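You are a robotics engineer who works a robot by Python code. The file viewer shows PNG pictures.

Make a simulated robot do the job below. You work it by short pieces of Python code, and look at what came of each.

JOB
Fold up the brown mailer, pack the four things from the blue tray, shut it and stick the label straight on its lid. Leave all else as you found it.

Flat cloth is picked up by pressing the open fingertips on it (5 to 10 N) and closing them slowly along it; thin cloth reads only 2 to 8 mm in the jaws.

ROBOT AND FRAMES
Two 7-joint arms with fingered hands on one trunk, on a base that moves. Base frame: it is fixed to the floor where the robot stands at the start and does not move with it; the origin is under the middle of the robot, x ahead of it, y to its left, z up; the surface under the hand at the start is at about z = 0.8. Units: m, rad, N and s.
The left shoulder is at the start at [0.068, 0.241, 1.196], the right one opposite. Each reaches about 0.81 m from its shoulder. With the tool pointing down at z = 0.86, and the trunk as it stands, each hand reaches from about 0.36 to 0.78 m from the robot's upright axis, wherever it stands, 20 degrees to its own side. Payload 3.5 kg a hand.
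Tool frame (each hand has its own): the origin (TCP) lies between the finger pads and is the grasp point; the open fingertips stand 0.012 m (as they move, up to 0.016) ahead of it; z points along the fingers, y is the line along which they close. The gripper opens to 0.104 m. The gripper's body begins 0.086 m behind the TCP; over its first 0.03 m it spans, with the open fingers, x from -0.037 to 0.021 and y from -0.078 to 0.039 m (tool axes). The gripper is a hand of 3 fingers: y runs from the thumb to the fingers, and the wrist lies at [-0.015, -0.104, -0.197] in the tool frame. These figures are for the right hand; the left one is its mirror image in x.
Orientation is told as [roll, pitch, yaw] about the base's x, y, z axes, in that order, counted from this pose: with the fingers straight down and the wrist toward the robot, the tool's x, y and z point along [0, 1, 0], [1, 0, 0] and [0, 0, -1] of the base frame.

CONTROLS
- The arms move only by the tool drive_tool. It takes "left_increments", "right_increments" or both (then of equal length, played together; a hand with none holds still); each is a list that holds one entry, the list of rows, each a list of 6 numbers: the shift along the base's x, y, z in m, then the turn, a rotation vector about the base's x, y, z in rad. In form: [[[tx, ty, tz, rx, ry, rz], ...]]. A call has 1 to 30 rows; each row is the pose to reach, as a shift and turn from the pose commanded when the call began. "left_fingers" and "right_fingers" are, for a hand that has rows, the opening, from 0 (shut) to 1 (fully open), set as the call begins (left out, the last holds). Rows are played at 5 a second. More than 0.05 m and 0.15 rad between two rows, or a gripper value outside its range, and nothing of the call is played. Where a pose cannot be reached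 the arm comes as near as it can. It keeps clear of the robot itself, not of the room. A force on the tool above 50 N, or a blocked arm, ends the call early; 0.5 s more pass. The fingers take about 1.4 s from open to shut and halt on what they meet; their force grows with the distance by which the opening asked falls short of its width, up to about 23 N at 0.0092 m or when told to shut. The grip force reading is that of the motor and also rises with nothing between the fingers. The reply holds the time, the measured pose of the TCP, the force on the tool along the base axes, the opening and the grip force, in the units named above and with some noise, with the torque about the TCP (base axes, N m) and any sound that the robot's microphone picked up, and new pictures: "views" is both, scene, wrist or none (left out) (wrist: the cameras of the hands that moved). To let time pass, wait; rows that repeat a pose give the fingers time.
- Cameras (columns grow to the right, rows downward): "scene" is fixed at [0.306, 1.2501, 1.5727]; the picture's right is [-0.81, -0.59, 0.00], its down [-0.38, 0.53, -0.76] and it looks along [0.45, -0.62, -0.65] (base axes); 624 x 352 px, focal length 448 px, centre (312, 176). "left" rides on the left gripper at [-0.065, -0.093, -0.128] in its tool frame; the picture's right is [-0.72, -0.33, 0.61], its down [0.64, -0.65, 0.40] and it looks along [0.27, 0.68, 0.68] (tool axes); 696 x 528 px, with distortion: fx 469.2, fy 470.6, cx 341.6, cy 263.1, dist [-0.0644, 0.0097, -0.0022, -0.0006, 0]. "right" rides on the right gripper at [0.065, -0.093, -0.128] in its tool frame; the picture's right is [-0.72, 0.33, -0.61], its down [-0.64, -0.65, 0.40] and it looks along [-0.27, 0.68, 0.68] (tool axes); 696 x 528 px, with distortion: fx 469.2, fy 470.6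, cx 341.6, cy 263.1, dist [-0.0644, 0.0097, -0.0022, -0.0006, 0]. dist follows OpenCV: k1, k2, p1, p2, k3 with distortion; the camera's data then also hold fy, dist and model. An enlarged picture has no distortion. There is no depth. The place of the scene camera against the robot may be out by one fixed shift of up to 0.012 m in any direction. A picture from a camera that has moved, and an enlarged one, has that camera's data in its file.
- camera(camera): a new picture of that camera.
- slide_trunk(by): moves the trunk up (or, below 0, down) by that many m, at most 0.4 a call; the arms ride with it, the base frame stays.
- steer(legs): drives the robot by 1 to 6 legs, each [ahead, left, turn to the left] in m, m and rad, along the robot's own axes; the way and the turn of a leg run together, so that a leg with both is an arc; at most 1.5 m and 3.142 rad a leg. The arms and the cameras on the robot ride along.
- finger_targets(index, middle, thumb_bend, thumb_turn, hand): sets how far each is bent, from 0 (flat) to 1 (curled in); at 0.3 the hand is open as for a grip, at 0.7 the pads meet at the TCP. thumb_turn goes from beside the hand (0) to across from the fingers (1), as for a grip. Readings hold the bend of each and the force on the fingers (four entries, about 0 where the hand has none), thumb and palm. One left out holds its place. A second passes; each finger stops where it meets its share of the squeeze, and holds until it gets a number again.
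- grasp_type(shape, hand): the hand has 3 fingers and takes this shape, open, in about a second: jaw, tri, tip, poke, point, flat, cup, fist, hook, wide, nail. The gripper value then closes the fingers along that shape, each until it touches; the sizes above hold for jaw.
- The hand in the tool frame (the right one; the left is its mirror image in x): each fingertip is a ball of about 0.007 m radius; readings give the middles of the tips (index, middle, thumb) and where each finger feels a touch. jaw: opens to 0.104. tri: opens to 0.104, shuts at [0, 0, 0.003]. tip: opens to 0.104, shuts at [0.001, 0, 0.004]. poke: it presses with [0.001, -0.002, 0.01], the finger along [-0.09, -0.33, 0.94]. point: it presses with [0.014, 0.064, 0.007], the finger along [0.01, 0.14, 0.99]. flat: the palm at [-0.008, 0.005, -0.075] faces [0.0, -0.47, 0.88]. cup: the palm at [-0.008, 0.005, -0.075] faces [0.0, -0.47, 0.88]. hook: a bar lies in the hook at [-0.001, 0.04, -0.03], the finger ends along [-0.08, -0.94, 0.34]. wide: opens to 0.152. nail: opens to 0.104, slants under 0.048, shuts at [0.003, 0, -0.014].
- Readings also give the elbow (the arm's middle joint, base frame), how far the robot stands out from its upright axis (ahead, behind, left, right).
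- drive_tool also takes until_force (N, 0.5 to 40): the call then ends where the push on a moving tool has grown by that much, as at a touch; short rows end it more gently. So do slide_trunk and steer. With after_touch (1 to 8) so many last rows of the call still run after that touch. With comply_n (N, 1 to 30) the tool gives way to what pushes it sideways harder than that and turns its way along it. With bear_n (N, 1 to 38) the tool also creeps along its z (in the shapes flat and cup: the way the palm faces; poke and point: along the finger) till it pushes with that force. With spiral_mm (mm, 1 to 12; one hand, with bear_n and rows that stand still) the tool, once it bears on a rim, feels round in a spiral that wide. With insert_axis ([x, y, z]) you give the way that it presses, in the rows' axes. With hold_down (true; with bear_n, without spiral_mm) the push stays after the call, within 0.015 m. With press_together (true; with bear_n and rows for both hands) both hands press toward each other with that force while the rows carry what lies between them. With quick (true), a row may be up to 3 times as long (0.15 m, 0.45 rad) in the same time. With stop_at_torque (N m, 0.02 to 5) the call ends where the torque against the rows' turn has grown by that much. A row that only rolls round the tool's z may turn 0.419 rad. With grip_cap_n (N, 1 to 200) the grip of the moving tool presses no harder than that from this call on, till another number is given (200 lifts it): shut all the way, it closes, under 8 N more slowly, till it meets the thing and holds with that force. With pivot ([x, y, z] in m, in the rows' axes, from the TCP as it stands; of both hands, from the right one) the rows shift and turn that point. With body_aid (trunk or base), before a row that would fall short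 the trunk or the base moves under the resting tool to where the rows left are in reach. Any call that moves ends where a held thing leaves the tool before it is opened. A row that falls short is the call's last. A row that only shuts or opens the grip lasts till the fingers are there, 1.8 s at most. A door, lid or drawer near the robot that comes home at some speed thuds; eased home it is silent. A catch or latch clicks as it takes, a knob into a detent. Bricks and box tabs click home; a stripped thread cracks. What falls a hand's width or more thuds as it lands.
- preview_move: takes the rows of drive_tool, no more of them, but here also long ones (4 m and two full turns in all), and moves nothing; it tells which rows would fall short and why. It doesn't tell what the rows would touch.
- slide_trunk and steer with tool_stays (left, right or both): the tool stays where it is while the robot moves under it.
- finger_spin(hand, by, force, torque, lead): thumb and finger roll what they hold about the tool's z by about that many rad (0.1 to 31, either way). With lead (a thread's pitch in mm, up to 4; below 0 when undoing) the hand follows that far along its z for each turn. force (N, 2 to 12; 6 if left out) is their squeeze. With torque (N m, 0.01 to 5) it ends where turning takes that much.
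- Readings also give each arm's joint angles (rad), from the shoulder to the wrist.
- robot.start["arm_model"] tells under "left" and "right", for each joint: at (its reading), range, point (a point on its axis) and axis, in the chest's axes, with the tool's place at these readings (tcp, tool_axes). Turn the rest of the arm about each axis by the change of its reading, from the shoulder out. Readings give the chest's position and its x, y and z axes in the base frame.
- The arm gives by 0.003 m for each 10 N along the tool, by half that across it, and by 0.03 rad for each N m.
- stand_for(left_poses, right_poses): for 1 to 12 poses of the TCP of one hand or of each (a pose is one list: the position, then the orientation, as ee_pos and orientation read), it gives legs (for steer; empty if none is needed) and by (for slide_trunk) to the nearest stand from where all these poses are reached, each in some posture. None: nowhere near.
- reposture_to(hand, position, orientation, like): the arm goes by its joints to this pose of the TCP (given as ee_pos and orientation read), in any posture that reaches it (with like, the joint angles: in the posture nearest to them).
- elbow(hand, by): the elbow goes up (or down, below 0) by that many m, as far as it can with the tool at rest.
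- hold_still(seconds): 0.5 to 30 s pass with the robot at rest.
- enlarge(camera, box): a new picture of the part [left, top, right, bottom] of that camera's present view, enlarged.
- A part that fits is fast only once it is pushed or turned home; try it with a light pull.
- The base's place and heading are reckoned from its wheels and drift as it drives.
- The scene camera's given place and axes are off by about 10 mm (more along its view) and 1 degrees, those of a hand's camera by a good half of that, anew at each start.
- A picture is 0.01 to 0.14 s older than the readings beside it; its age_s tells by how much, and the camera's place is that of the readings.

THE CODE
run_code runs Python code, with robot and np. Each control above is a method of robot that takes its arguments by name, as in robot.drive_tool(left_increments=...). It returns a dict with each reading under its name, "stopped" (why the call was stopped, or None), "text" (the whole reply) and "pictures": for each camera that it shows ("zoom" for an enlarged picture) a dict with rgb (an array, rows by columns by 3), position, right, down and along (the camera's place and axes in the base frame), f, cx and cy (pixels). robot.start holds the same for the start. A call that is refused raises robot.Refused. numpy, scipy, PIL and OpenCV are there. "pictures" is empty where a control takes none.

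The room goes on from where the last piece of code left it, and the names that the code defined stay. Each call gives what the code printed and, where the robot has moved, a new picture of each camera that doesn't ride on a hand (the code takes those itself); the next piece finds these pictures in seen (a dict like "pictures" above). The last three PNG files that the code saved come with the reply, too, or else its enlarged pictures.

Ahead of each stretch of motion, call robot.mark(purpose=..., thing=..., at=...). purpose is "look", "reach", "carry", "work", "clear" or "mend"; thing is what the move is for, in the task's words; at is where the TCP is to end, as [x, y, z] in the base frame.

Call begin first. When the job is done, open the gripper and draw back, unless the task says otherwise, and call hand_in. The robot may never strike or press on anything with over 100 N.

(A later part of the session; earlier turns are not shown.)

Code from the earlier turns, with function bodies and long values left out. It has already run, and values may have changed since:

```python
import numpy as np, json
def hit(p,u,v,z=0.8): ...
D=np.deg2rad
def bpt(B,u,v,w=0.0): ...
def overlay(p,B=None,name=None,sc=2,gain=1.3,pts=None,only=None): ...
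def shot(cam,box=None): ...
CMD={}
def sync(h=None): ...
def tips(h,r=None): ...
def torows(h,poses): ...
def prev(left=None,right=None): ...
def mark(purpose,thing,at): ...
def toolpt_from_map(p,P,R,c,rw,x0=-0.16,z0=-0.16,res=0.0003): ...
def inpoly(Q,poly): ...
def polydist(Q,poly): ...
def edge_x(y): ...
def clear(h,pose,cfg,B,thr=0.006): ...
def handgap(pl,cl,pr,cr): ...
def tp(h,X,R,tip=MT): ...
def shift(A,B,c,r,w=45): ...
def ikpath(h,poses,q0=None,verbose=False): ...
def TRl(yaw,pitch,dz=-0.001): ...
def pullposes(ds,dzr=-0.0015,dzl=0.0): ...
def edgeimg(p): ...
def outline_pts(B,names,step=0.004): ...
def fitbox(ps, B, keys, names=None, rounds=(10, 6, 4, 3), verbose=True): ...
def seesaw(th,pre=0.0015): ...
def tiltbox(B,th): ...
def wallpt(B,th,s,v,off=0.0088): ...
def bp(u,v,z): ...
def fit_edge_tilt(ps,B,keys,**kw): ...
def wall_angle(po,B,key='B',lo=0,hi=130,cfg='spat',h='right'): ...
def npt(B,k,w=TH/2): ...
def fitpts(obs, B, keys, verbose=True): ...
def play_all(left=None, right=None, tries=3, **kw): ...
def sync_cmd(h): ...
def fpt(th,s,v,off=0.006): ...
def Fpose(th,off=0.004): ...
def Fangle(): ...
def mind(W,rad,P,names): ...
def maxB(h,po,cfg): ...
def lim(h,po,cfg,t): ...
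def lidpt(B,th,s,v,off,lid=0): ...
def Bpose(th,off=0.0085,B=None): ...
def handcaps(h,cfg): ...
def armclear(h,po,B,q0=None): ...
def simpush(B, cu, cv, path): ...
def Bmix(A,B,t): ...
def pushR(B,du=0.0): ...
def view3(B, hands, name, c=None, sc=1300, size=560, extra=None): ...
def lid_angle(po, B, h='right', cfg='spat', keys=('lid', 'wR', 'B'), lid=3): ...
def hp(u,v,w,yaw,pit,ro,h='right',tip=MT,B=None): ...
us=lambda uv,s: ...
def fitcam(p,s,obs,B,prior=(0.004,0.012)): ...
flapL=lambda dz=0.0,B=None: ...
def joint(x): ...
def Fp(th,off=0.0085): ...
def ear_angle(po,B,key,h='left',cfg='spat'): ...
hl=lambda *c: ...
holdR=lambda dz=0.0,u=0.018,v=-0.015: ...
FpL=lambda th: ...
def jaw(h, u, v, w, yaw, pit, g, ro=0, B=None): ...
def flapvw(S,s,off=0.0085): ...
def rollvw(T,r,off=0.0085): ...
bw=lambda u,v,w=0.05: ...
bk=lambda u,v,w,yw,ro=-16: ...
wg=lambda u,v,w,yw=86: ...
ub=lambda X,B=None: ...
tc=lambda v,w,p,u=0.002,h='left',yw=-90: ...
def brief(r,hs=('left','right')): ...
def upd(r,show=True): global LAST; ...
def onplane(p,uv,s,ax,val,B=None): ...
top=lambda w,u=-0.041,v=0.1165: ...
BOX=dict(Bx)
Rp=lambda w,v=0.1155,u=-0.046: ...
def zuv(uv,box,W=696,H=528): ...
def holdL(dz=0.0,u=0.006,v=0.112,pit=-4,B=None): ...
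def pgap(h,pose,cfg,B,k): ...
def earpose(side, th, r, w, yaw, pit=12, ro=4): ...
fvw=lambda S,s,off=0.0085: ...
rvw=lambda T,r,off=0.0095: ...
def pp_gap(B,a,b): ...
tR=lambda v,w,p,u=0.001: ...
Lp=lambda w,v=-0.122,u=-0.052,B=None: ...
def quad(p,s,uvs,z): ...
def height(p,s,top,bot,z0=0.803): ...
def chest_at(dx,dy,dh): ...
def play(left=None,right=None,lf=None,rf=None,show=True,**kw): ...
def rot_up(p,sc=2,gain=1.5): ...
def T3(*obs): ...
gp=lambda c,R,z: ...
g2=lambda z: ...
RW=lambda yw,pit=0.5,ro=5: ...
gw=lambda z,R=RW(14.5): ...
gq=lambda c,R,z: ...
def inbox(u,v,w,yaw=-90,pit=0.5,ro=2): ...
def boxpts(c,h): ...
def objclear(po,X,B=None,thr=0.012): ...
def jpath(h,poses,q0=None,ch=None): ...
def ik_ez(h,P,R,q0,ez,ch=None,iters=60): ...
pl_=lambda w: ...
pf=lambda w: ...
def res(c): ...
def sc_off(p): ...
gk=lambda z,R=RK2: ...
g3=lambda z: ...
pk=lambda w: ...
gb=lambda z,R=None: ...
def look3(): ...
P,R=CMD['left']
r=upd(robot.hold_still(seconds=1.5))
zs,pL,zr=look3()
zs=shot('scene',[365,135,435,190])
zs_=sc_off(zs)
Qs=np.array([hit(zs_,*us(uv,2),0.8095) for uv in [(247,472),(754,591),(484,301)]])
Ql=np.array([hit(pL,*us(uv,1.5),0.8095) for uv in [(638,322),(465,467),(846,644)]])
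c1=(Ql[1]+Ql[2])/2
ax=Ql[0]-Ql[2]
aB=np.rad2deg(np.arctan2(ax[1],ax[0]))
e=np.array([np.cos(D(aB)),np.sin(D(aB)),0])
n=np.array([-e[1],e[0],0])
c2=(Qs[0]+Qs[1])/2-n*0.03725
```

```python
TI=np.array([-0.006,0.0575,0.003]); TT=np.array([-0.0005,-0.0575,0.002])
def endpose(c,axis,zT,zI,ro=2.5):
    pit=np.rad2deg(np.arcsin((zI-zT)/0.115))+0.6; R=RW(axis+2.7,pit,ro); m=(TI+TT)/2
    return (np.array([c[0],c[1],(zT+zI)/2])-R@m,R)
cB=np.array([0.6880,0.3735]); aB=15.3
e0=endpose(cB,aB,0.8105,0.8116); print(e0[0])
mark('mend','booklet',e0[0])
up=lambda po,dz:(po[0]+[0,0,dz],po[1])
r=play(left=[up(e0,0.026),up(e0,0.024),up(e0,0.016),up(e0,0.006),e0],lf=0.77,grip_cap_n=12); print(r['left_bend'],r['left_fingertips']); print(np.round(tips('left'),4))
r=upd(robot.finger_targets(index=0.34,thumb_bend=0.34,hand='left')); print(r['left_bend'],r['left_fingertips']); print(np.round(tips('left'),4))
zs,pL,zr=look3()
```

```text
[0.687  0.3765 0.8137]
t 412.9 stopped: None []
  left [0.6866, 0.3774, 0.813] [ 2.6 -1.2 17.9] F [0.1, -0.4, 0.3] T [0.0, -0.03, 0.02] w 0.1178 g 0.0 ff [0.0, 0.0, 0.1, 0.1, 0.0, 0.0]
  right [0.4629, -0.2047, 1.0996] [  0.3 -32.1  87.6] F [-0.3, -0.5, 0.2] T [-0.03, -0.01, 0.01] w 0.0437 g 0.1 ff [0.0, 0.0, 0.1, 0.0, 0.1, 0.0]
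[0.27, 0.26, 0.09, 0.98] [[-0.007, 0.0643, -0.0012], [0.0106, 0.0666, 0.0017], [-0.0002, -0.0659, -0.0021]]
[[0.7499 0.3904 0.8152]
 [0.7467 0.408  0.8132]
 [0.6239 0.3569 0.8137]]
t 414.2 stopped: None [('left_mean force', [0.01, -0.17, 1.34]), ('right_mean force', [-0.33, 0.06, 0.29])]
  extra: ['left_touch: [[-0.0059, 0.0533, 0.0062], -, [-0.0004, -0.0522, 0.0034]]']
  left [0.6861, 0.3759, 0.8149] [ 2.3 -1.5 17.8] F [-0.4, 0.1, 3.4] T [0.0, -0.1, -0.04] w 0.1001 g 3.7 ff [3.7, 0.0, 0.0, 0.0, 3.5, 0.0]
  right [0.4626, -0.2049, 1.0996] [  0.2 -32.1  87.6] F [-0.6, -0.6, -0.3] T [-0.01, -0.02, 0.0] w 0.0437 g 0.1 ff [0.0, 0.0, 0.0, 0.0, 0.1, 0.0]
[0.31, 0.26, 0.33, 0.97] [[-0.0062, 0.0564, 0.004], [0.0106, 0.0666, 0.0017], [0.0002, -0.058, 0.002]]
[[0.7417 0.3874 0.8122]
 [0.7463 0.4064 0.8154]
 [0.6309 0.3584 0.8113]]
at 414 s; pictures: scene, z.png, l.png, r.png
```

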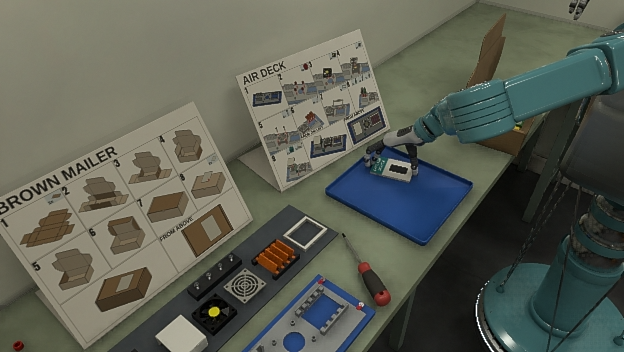

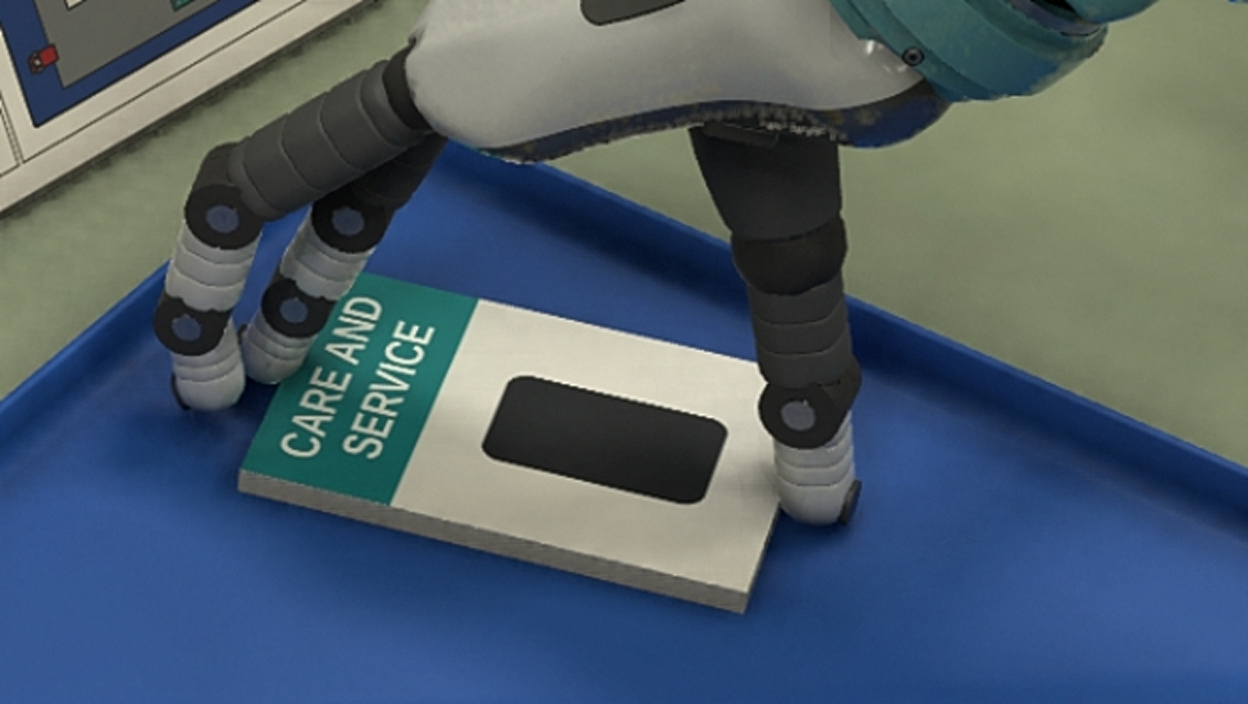

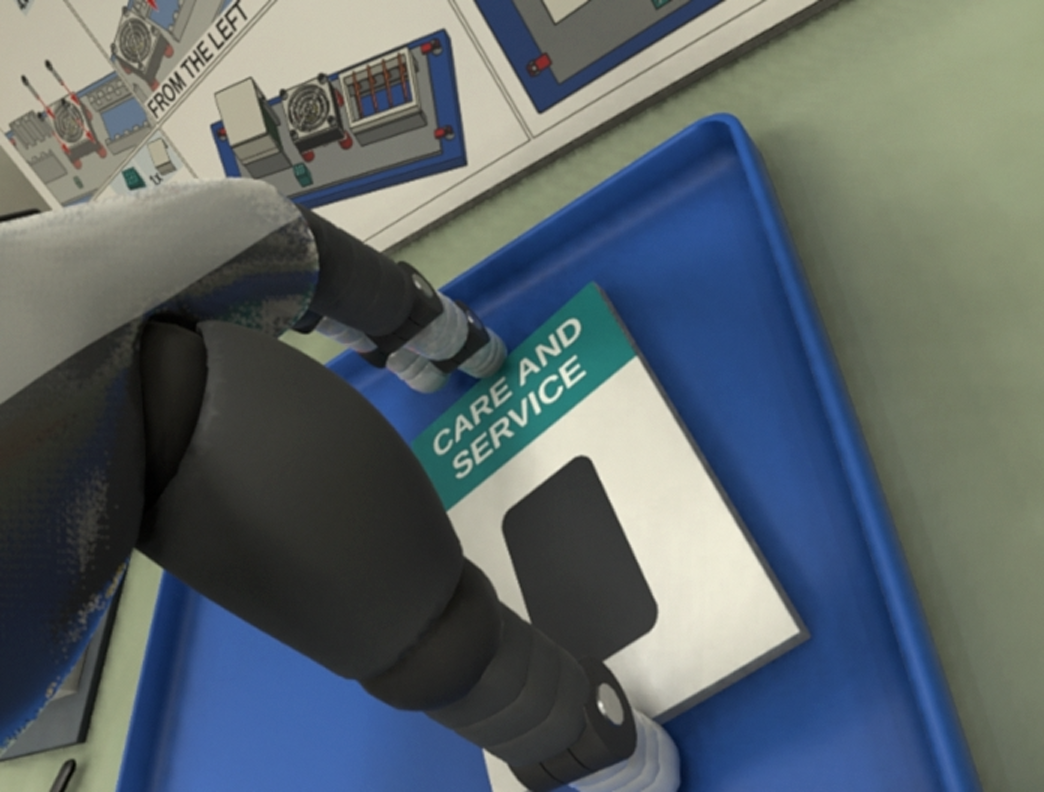

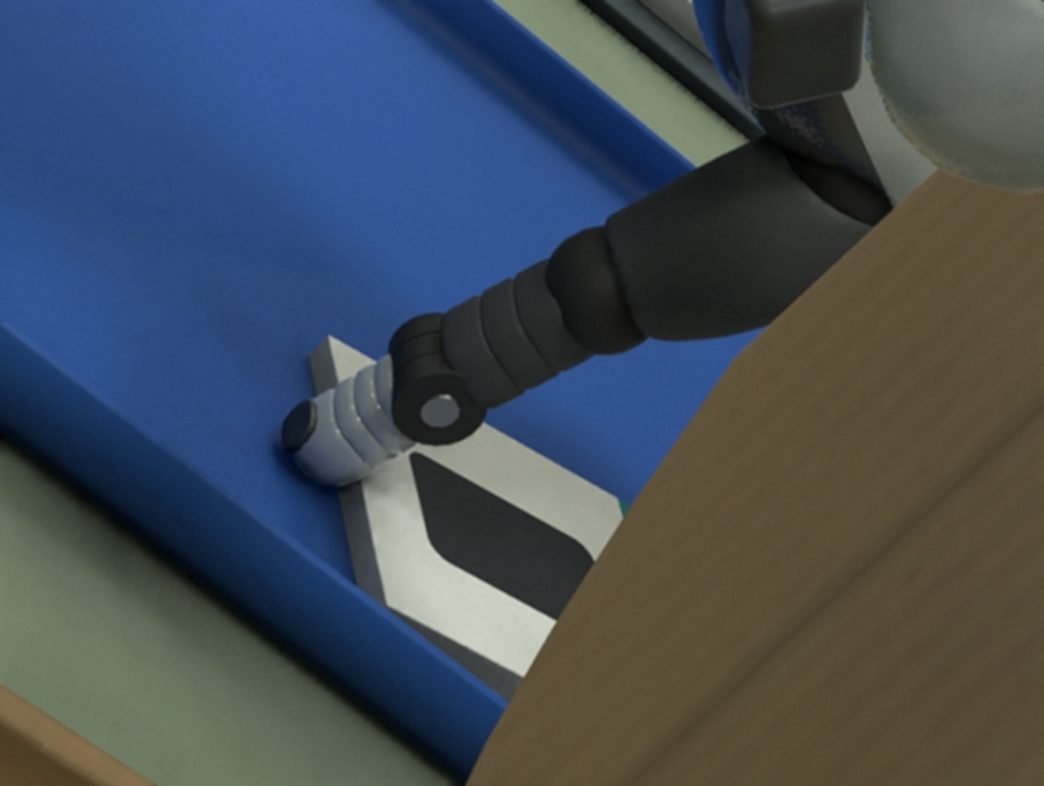

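```python
W=[(0.6885,0.3745,15.2,0.8125,0.8130),(0.6888,0.379,14.3,0.8140,0.8146),(0.690,0.396,11,0.8145,0.8150),(0.692,0.42,6,0.8145,0.8150),(0.694,0.442,1.3,0.815,0.817),(0.696,0.455,-1.7,0.817,0.825),(0.703,0.46,-2.5,0.820,0.836),(0.720,0.46,-2.5,0.821,0.842),(0.740,0.46,-2.5,0.820,0.842),(0.754,0.46,-2.5,0.818,0.838),(0.7565,0.46,-2.5,0.8155,0.832),(0.7565,0.46,-2.5,0.8138,0.8285)]
rows=[endpose((x,y),a,zT,zI) for x,y,a,zT,zI in W]
print(ikpath('left',rows)); mark('mend','booklet',rows[-1][0])
r=play(left=rows); print(r['left_bend'],r['left_fingertips']); print(np.round(tips('left'),4))
zs=shot('scene',[325,140,395,200]); overlay(zs,None,'z.png',2); pL=shot('left'); overlay(pL,None,'l.png',1.5,gain=1.1)
```

```text
('err 0.0000 margin 0.38 elbow z 1.158', array([ 0.97,  1.57, -1.52,  1.81,  0.27, -0.54,  1.53]))
t 416.1 stopped: stopped in row 8 (left hand): the held thing left the tool; the commanded pose is now the measured one []
  extra: ['stopped in row 8 (left hand): the held thing left the tool; the commanded pose is now the measured one']
  left [0.695, 0.458, 0.8236] [ 2.7 -4.3  1.2] F [0.0, 0.0, 0.5] T [-0.01, 0.01, -0.01] w 0.0904 g 0.1 ff [0.1, 0.0, 0.0, 0.0, 0.1, 0.0]
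  right [0.4631, -0.2049, 1.0994] [  0.3 -32.1  87.6] F [0.7, -0.9, -0.3] T [-0.02, 0.0, -0.02] w 0.0437 g 0.0 ff [0.0, 0.1, 0.0, 0.0, 0.0, 0.0]
[0.36, 0.26, 0.35, 0.97] [[-0.0063, 0.0516, 0.005], [0.0106, 0.0666, 0.0017], [-0.0003, -0.0548, 0.003]]
[[0.747  0.453  0.8222]
 [0.7613 0.4701 0.8274]
 [0.6406 0.4567 0.8165]]
at 416 s; pictures: scene, z.png, l.png
```

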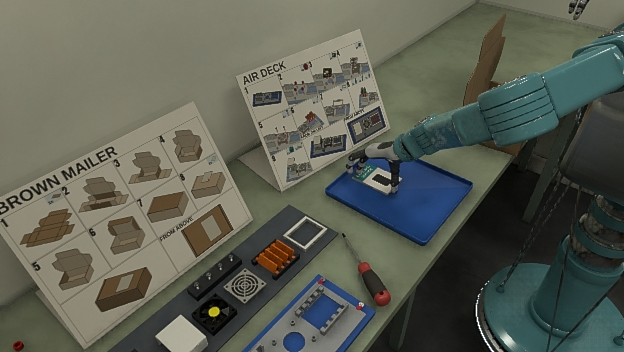

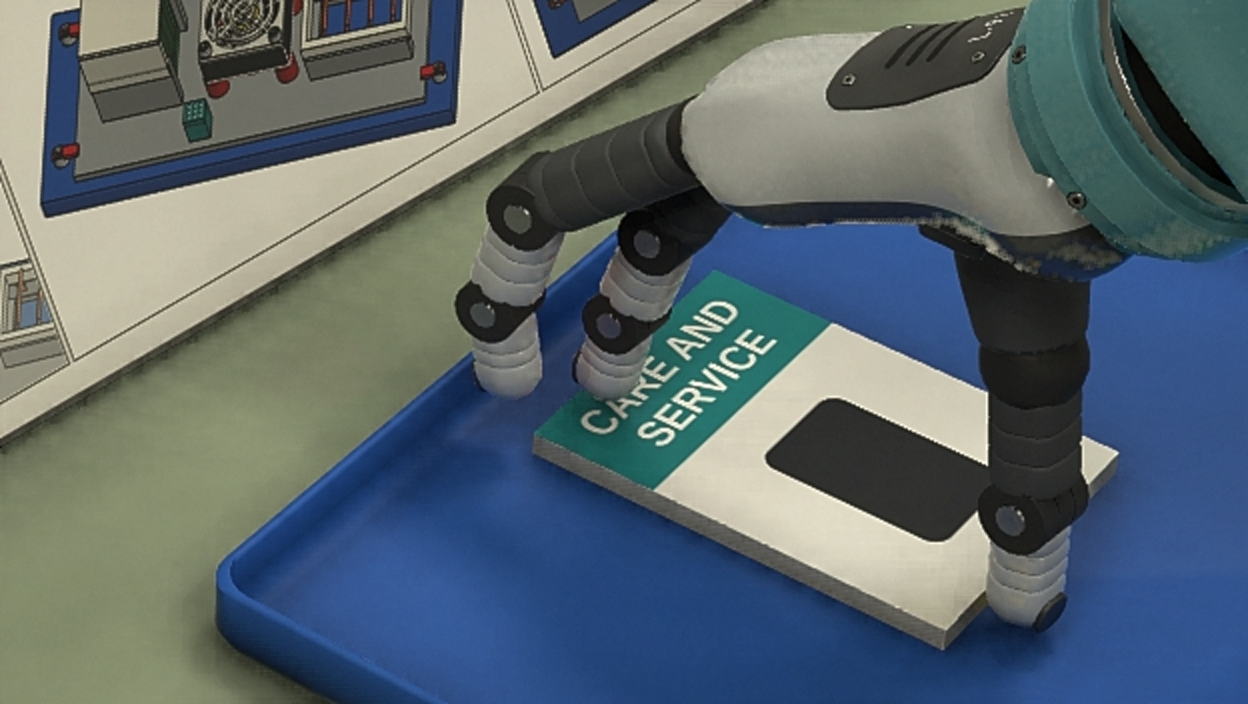

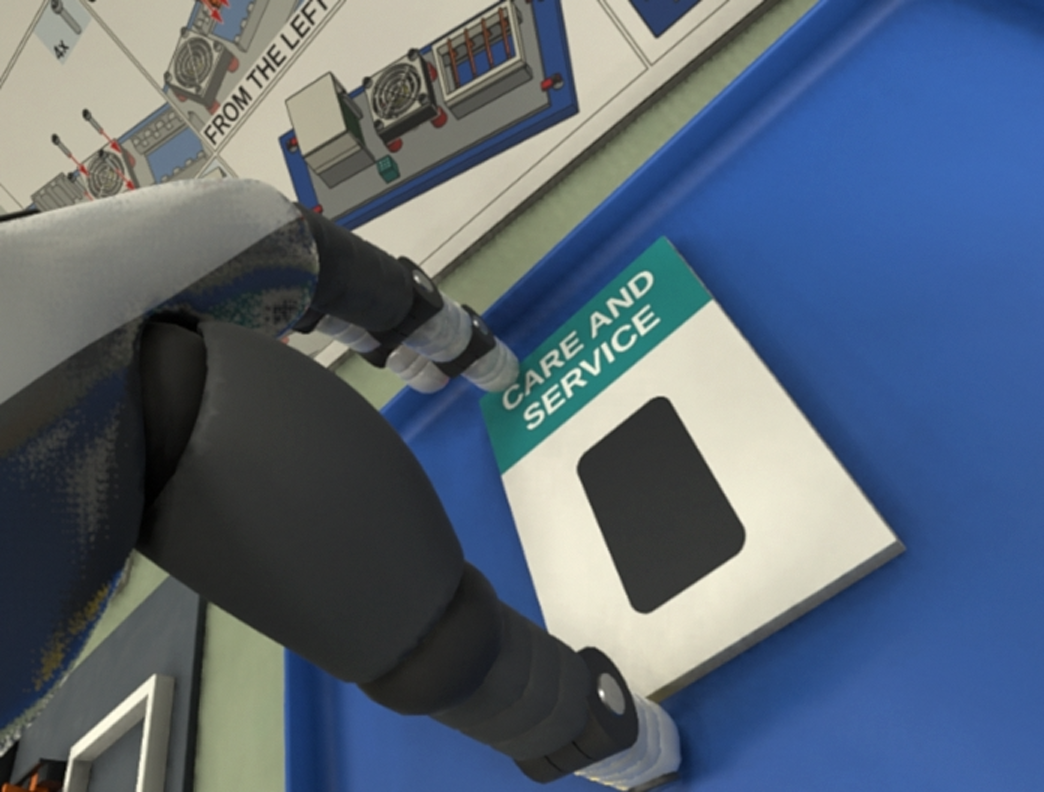

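```python
zs_=sc_off(zs)
Qb=quad(zs_,2,[(714,270),(1119,453),(945,629),(533,434)],0.8098)
Ql=np.array([hit(pL,*us(uv,1.5),0.8098) for uv in [(665,236),(482,398),(900,540)]]); print(np.round(Ql,4),np.round((Ql[1]+Ql[2])/2,4),np.rad2deg(np.arctan2(*(Ql[0]-Ql[2])[[1,0]])))
print('rim',np.round([hit(pL,*us(uv,1.5),0.8155) for uv in [(520,287),(800,42)]],4),np.round([hit(zs_,*us(uv,2),0.8155) for uv in [(260,549),(450,381),(600,250)]],4))
print(sync_cmd('left'),np.round(CMD['left'][0],4))
```

```text
c [0.7032 0.4316 0.8098] sides [0.106, 0.0736, 0.1055, 0.0742] dirs [178.8, 88.1, -0.9, -91.4]
[[0.7547 0.3963 0.8098]
 [0.7577 0.4684 0.8098]
 [0.651  0.3994 0.8098]] [0.7044 0.4339 0.8098] -1.738757110151316
rim [[0.778  0.4387 0.8155]
 [0.7683 0.3379 0.8155]] [[0.7801 0.5407 0.8155]
 [0.7785 0.4691 0.8155]
 [0.7767 0.4092 0.8155]]
[ 0.0004 -0.0006 -0.    ] [0.6954 0.4574 0.8236]
at 416 s; pictures: scene
```

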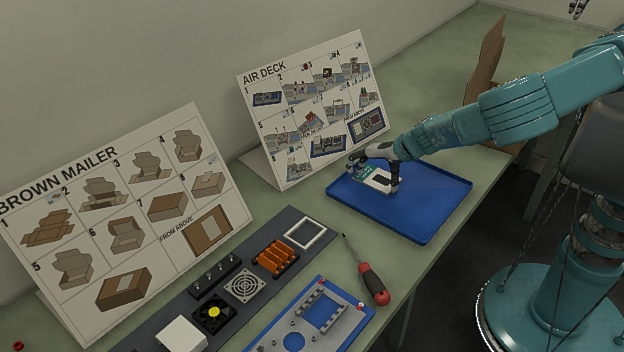

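```python
A1=T3((zs_,2,(197,118)),(pL,1.5,(388,167))); A2=T3((zs_,2,(44,215)),(pL,1.5,(334,230))); A3=T3((zs_,2,(455,123)),(pL,1.5,(578,110))); A4=T3((zs_,2,(232,12)),(pL,1.5,(395,92))); A5=T3((zs_,2,(539,91)),(pL,1.5,(650,65))); A6=T3((zs_,2,(72,33)),(pL,1.5,(296,146)))
Xb=np.array([A1,A2,A3,A4,A5,A6]); co=np.linalg.lstsq(np.c_[np.ones(6),Xb[:,1]-0.45,Xb[:,2]-0.8],Xb[:,0],rcond=None)[0]; print('x =',co)
```

```text
[0.8592 0.4541 0.8428] [0.0008 0.0008]
[0.8735 0.4939 0.8356] [0.0013 0.0013]
[0.8295 0.39   0.8165] [0.0003 0.0003]
[0.8655 0.432  0.857 ] [0.0009 0.0009]
[0.8226 0.3635 0.8127] [0.0006 0.0006]
[0.8796 0.4748 0.8692] [0.0015 0.0015]
x = [0.8417 0.3008 0.46  ]
at 416 s; pictures: none, as the robot has not moved
```

```python
cB=np.array([0.7036,0.4330]); aB=-1.3
e0=endpose(cB,aB,0.8098,0.8094); print(e0[0])
mark('mend','booklet',e0[0])
r=upd(robot.finger_targets(index=0.27,thumb_bend=0.25,middle=0.17,hand='left'),False); print(r['left_bend'],r['left_fingertips'])
P,R=CMD['left']
rows=[((P+e0[0])/2*[1,1,0]+[0,0,0.8245],RW(1.3,2.2,2.5)),up(e0,0.010),up(e0,0.0055),up(e0,0.001),up(e0,-0.002)]
r=play(left=rows,grip_cap_n=16); print(r['left_bend'],r['left_fingertips']); print(np.round(tips('left'),4))
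def look2():
    zs=shot('scene',[335,140,405,195]); overlay(zs,None,'z.png',2); pL=shot('left'); overlay(pL,None,'l.png',1.5,gain=1.1); return zs,pL
zs,pL=look2()
```

```text
[0.7035 0.4361 0.8122]
[0.28, 0.19, 0.35, 0.98] [[-0.006, 0.0613, 0.0018], [0.0104, 0.0778, -0.001], [-0.0003, -0.0623, 0.0007]]
t 418.9 stopped: None []
  extra: ['left_touch: [[-0.0057, 0.0613, 0.0071], -, [0.0008, -0.0642, 0.0073]]']
  left [0.7041, 0.4359, 0.811] [ 2.3 -0.7  1.2] F [0.0, 0.1, 3.4] T [-0.01, 0.07, 0.0] w 0.1102 g 1.0 ff [0.8, 0.1, 0.1, 0.0, 2.0, 0.0]
  right [0.4627, -0.2048, 1.0996] [  0.2 -32.1  87.6] F [0.1, 0.1, 0.4] T [0.02, 0.0, 0.03] w 0.0437 g 0.1 ff [0.1, 0.0, 0.0, 0.1, 0.0, 0.1]
[0.28, 0.17, 0.22, 0.97] [[-0.006, 0.0613, 0.0018], [0.0109, 0.0812, -0.0021], [0.0006, -0.0634, 0.0005]]
[[0.7655 0.4313 0.8097]
 [0.785  0.4484 0.8145]
 [0.6407 0.4352 0.8098]]
at 419 s; pictures: scene, z.png, l.png
```

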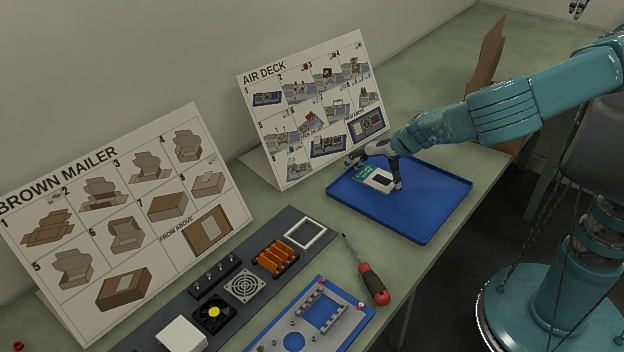

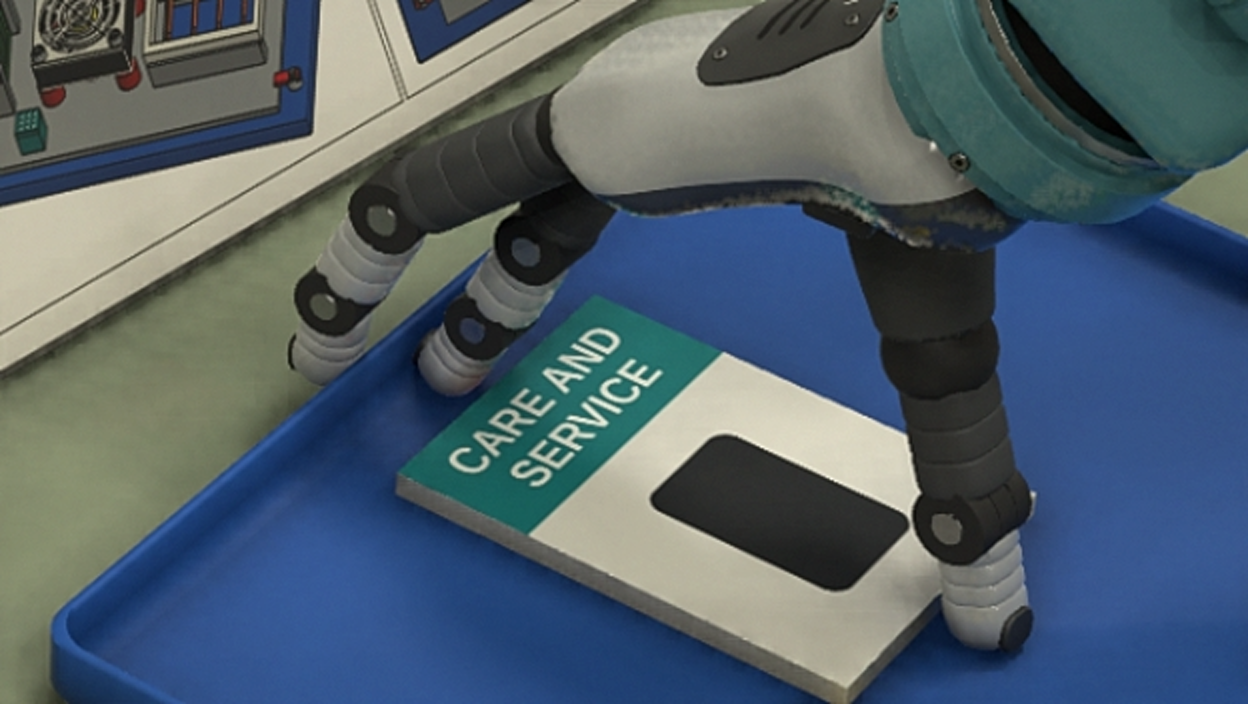

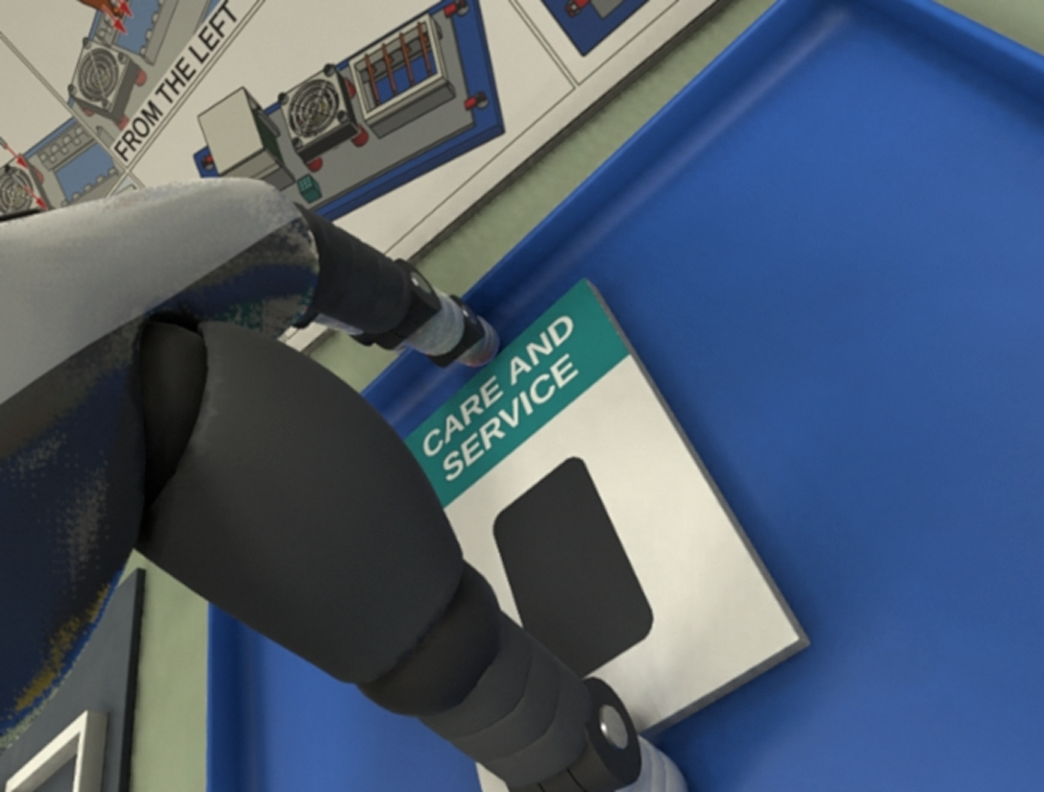

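```python
mark('work','booklet',CMD['left'][0])
r=upd(robot.finger_targets(index=0.34,thumb_bend=0.335,hand='left')); print(r['left_bend'],r['left_fingertips']); print(np.round(tips('left'),4))
zs,pL=look2()
```

```text
t 419.9 stopped: None [('left_mean force', [-1.76, 0.04, 4.97]), ('right_mean force', [0.07, -0.15, 0.02])]
  extra: ['left_touch: [[-0.0055, 0.0557, 0.0055], [0.0105, 0.0749, -0.0044], [-0.0003, -0.0572, 0.0074]]']
  left [0.704, 0.4371, 0.8125] [ 2.5 -0.4  1.3] F [-1.7, -0.2, 5.2] T [-0.03, 0.24, 0.03] w 0.1037 g 3.8 ff [1.7, 0.6, 0.0, 0.1, 5.0, 0.1]
  right [0.4624, -0.205, 1.0995] [  0.2 -32.1  87.6] F [0.1, -0.1, -0.1] T [0.01, 0.0, -0.04] w 0.0437 g 0.1 ff [0.1, 0.0, 0.1, 0.0, 0.0, 0.1]
[0.29, 0.17, 0.33, 0.98] [[-0.0056, 0.0599, 0.0014], [0.011, 0.0812, -0.0009], [0.0009, -0.0577, 0.0019]]
[[0.764  0.4329 0.8113]
 [0.7849 0.4498 0.8144]
 [0.6463 0.4368 0.8102]]
at 420 s; pictures: scene, z.png, l.png
```

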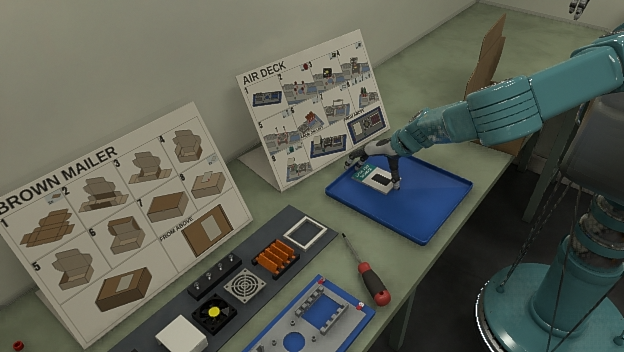

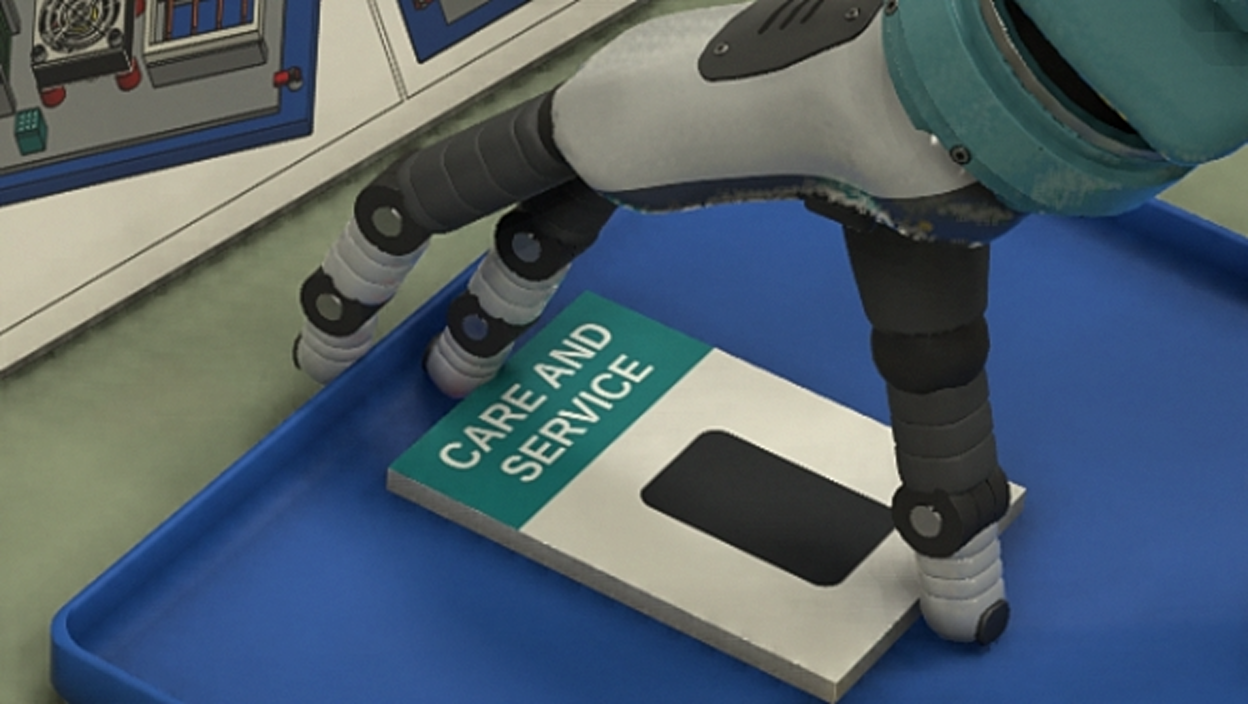

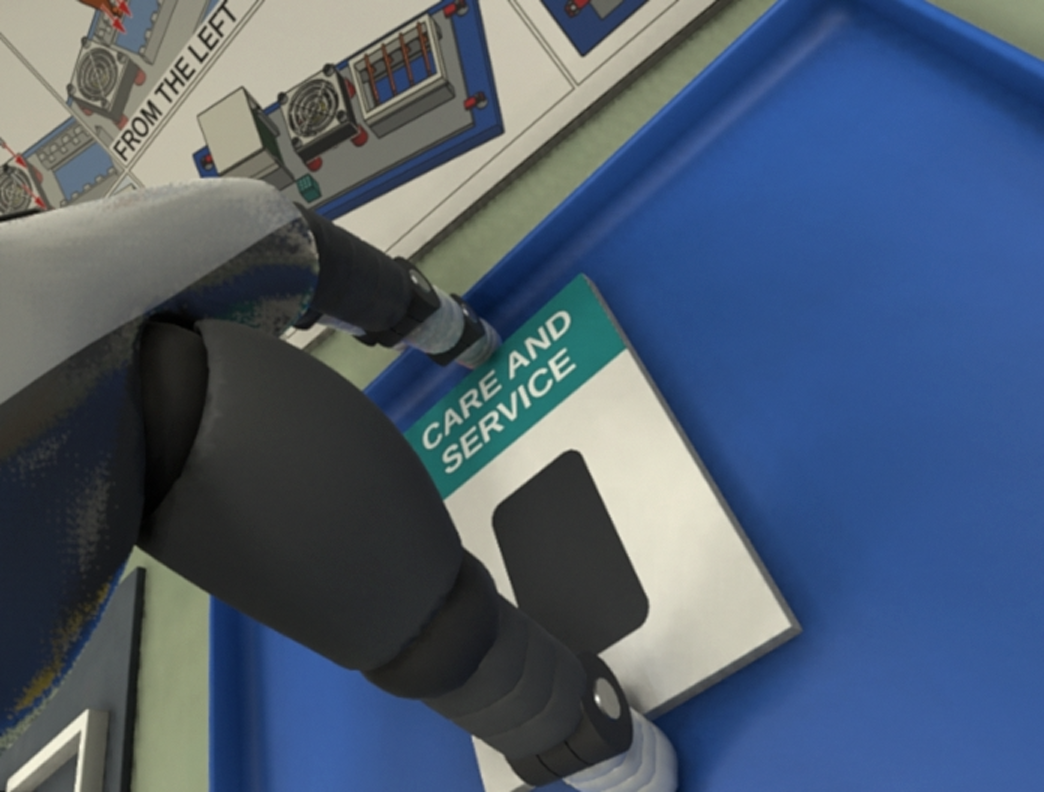

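```python
r=upd(robot.finger_targets(index=0.36,thumb_bend=0.35,middle=0.15,hand='left')); print(r['left_bend'],r['left_fingertips']); print(np.round(tips('left'),4))
zs,pL=look2()
```

```text
t 420.8 stopped: None [('left_mean force', [-0.14, 0.0, 4.14]), ('right_mean force', [0.21, 0.16, 0.08])]
  extra: ['left_touch: [[-0.0066, 0.06, 0.0078], -, [0.0006, -0.0615, 0.0064]]']
  left [0.7047, 0.4377, 0.8106] [ 2.5 -0.7  1.2] F [0.4, 0.7, 2.7] T [-0.02, 0.06, 0.0] w 0.1078 g 1.5 ff [1.1, 0.0, 0.1, 0.0, 1.9, 0.0]
  right [0.4627, -0.2048, 1.0996] [  0.2 -32.1  87.6] F [-0.4, 0.5, 0.2] T [0.04, 0.02, 0.05] w 0.0437 g 0.1 ff [0.1, 0.0, 0.0, 0.0, 0.1, 0.0]
[0.29, 0.15, 0.11, 0.99] [[-0.0058, 0.0614, 0.0018], [0.0113, 0.0852, -0.0028], [0.0004, -0.0621, 0.0006]]
[[0.7662 0.4333 0.8093]
 [0.7896 0.4507 0.8149]
 [0.6426 0.4368 0.8093]]
at 421 s; pictures: scene, z.png, l.png
```

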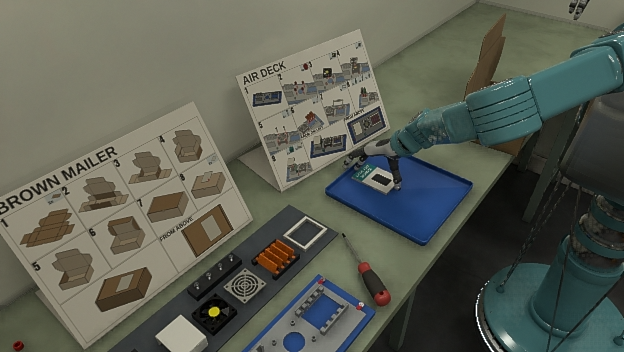

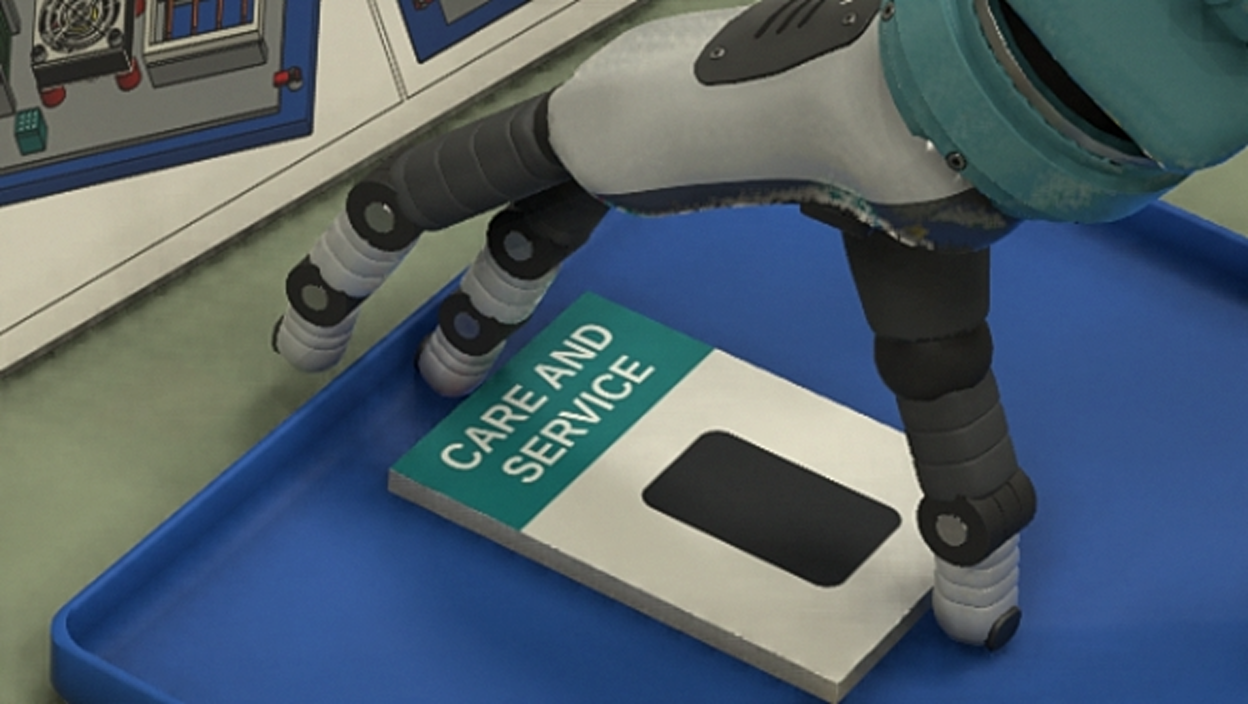

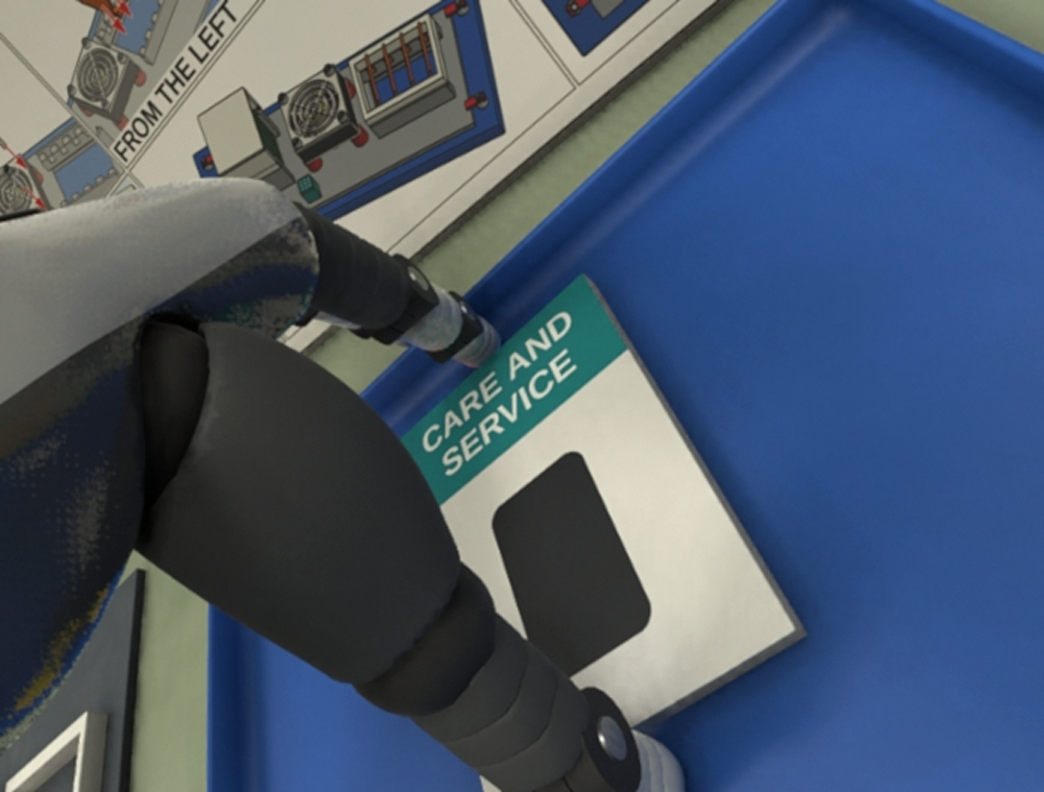

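```python
P,R=CMD['left']; P=np.array([0.7050,P[1],0.8130])
r=play(left=[(P,RW(1.4,0.5,2.5))],show=False)
r=upd(robot.finger_targets(index=0.35,thumb_bend=0.345,hand='left')); print(r['left_bend'],r['left_fingertips']); print(np.round(tips('left'),4))
zs,pL=look2()
```

```text
! stopped in row 1 (left hand): the held thing left the tool; the commanded pose is now the measured one
t 423.1 stopped: None [('left_mean force', [0.08, -0.09, 0.96]), ('right_mean force', [-0.04, -0.19, 0.07])]
  extra: ['left_touch: [[-0.0061, 0.0512, 0.0046], -, [0.0048, -0.0539, 0.0021]]']
  left [0.7045, 0.4377, 0.8134] [ 2.4 -0.7  1.3] F [0.2, -0.1, 1.8] T [0.01, -0.01, 0.0] w 0.1014 g 2.7 ff [3.1, 0.0, 0.0, 0.0, 2.6, 0.1]
  right [0.4626, -0.2048, 1.0996] [  0.2 -32.1  87.6] F [0.1, 0.8, 0.1] T [-0.04, -0.02, 0.0] w 0.0437 g 0.1 ff [0.0, 0.0, 0.1, 0.1, 0.0, 0.0]
[0.33, 0.15, 0.17, 1.0] [[-0.0061, 0.0554, 0.0041], [0.0108, 0.0833, -0.0026], [0.0061, -0.061, 0.0004]]
[[0.7601 0.433  0.8098]
 [0.7875 0.4502 0.8175]
 [0.6434 0.4425 0.8125]]
at 423 s; pictures: scene, z.png, l.png
```

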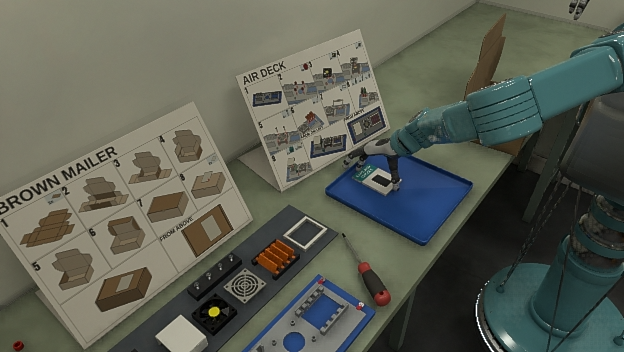

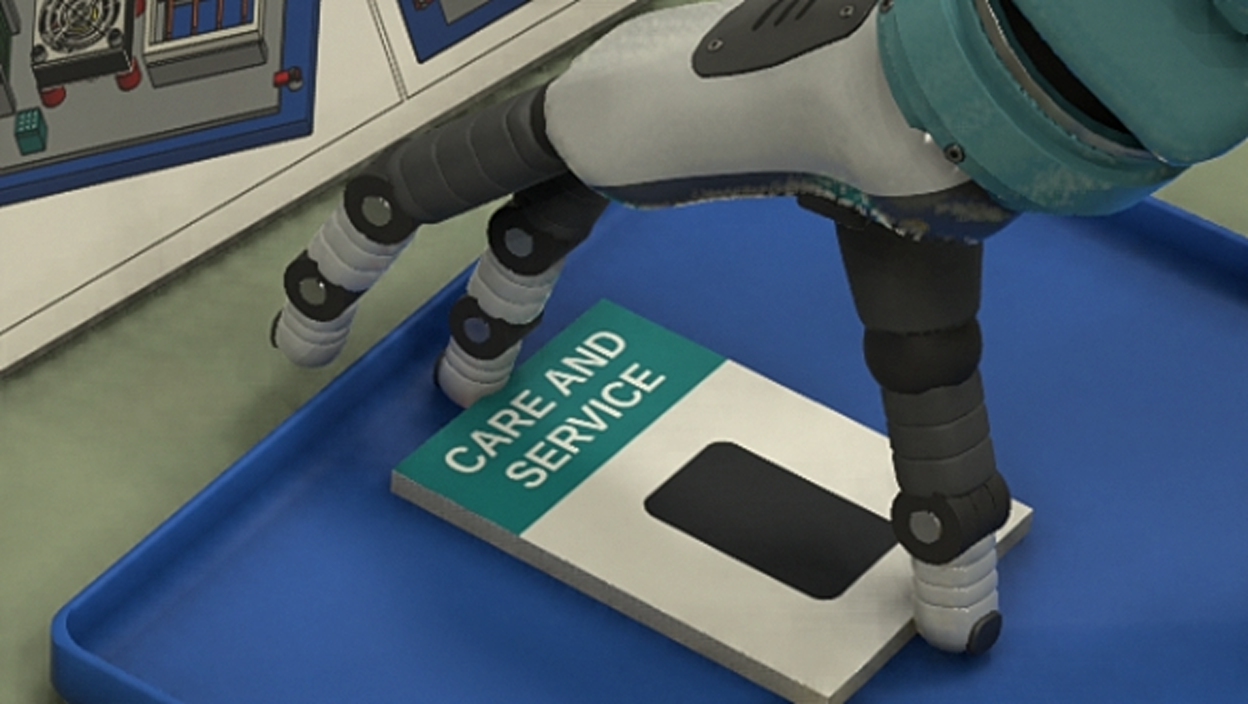

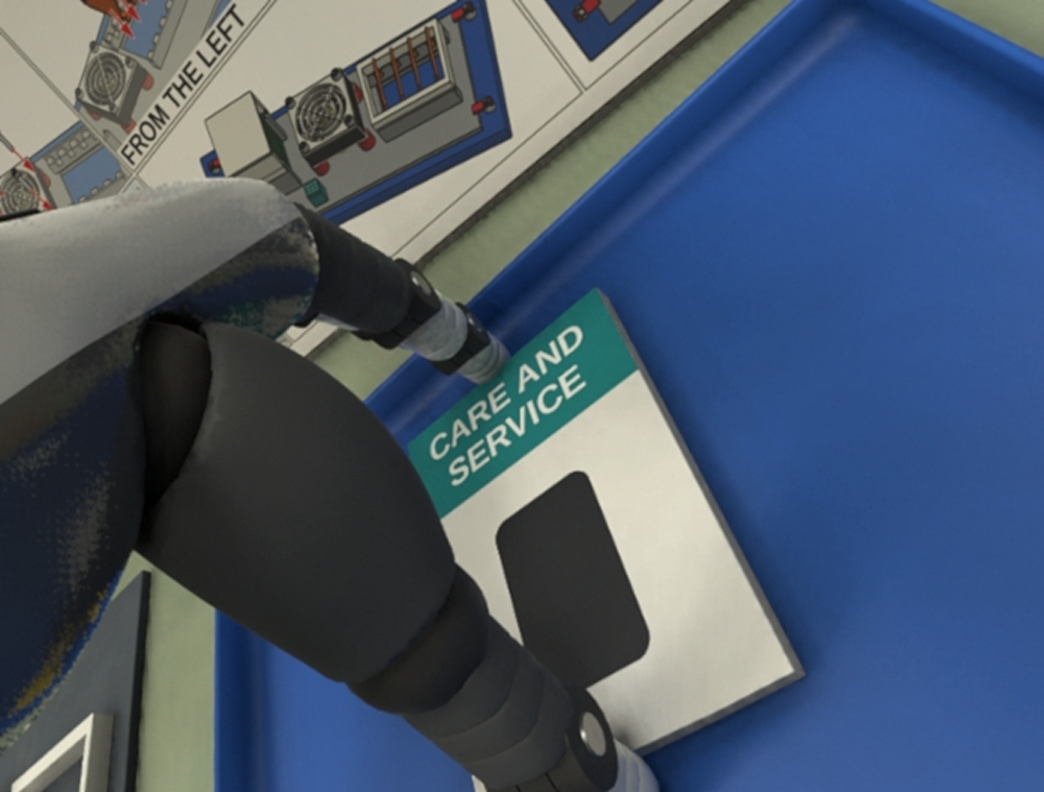

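```python
sync_cmd('left'); TT2=np.array([0.005,-0.0605,0.0007]); P,R=CMD['left']; T0=P+R@TT2; print(T0)
def thpose(dx,zT,pit,dy=0): 
    R=RW(1.4,pit,2.5); return (np.array([T0[0]+dx,T0[1]+dy,zT])-R@TT2,R)
rows=[thpose(0.0005*i,z,p) for i,(z,p) in enumerate([(0.8112,1.5),(0.8108,3),(0.8110,5.5),(0.8113,8.5),(0.8116,11.5),(0.8120,14),(0.8122,15.5)])]
mark('mend','booklet',thpose(0.052,0.812,8)[0])
r=play(left=rows); print(r['left_bend'],r['left_fingertips']); print(np.round(tips('left'),4))
zs,pL=look2()
```

```text
[0.6446 0.4402 0.8116]
t 424.3 stopped: stopped in row 4 (left hand): the held thing left the tool; the commanded pose is now the measured one []
  extra: ['left_touch: [[-0.006, 0.0535, 0.0099], -, [0.0089, -0.0565, 0.0075]]', 'stopped in row 4 (left hand): the held thing left the tool; the commanded pose is now the measured one']
  left [0.7052, 0.4371, 0.8163] [ 2.7 -4.   1.5] F [-1.1, 0.0, 2.5] T [0.04, 0.04, -0.02] w 0.092 g 1.1 ff [0.6, 0.1, 0.1, 0.1, 1.4, 0.0]
  right [0.4628, -0.2049, 1.0995] [  0.3 -32.1  87.6] F [-0.8, -0.5, 0.1] T [0.01, 0.02, -0.03] w 0.0437 g 0.0 ff [0.0, 0.1, 0.0, 0.0, 0.1, 0.1]
[0.35, 0.15, 0.36, 1.0] [[-0.0052, 0.0536, 0.0049], [0.0108, 0.0833, -0.0026], [0.0107, -0.0527, 0.0011]]
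[[0.7591 0.4335 0.8149]
 [0.7878 0.4499 0.8251]
 [0.6524 0.4465 0.8121]]
at 425 s; pictures: scene, z.png, l.png
```

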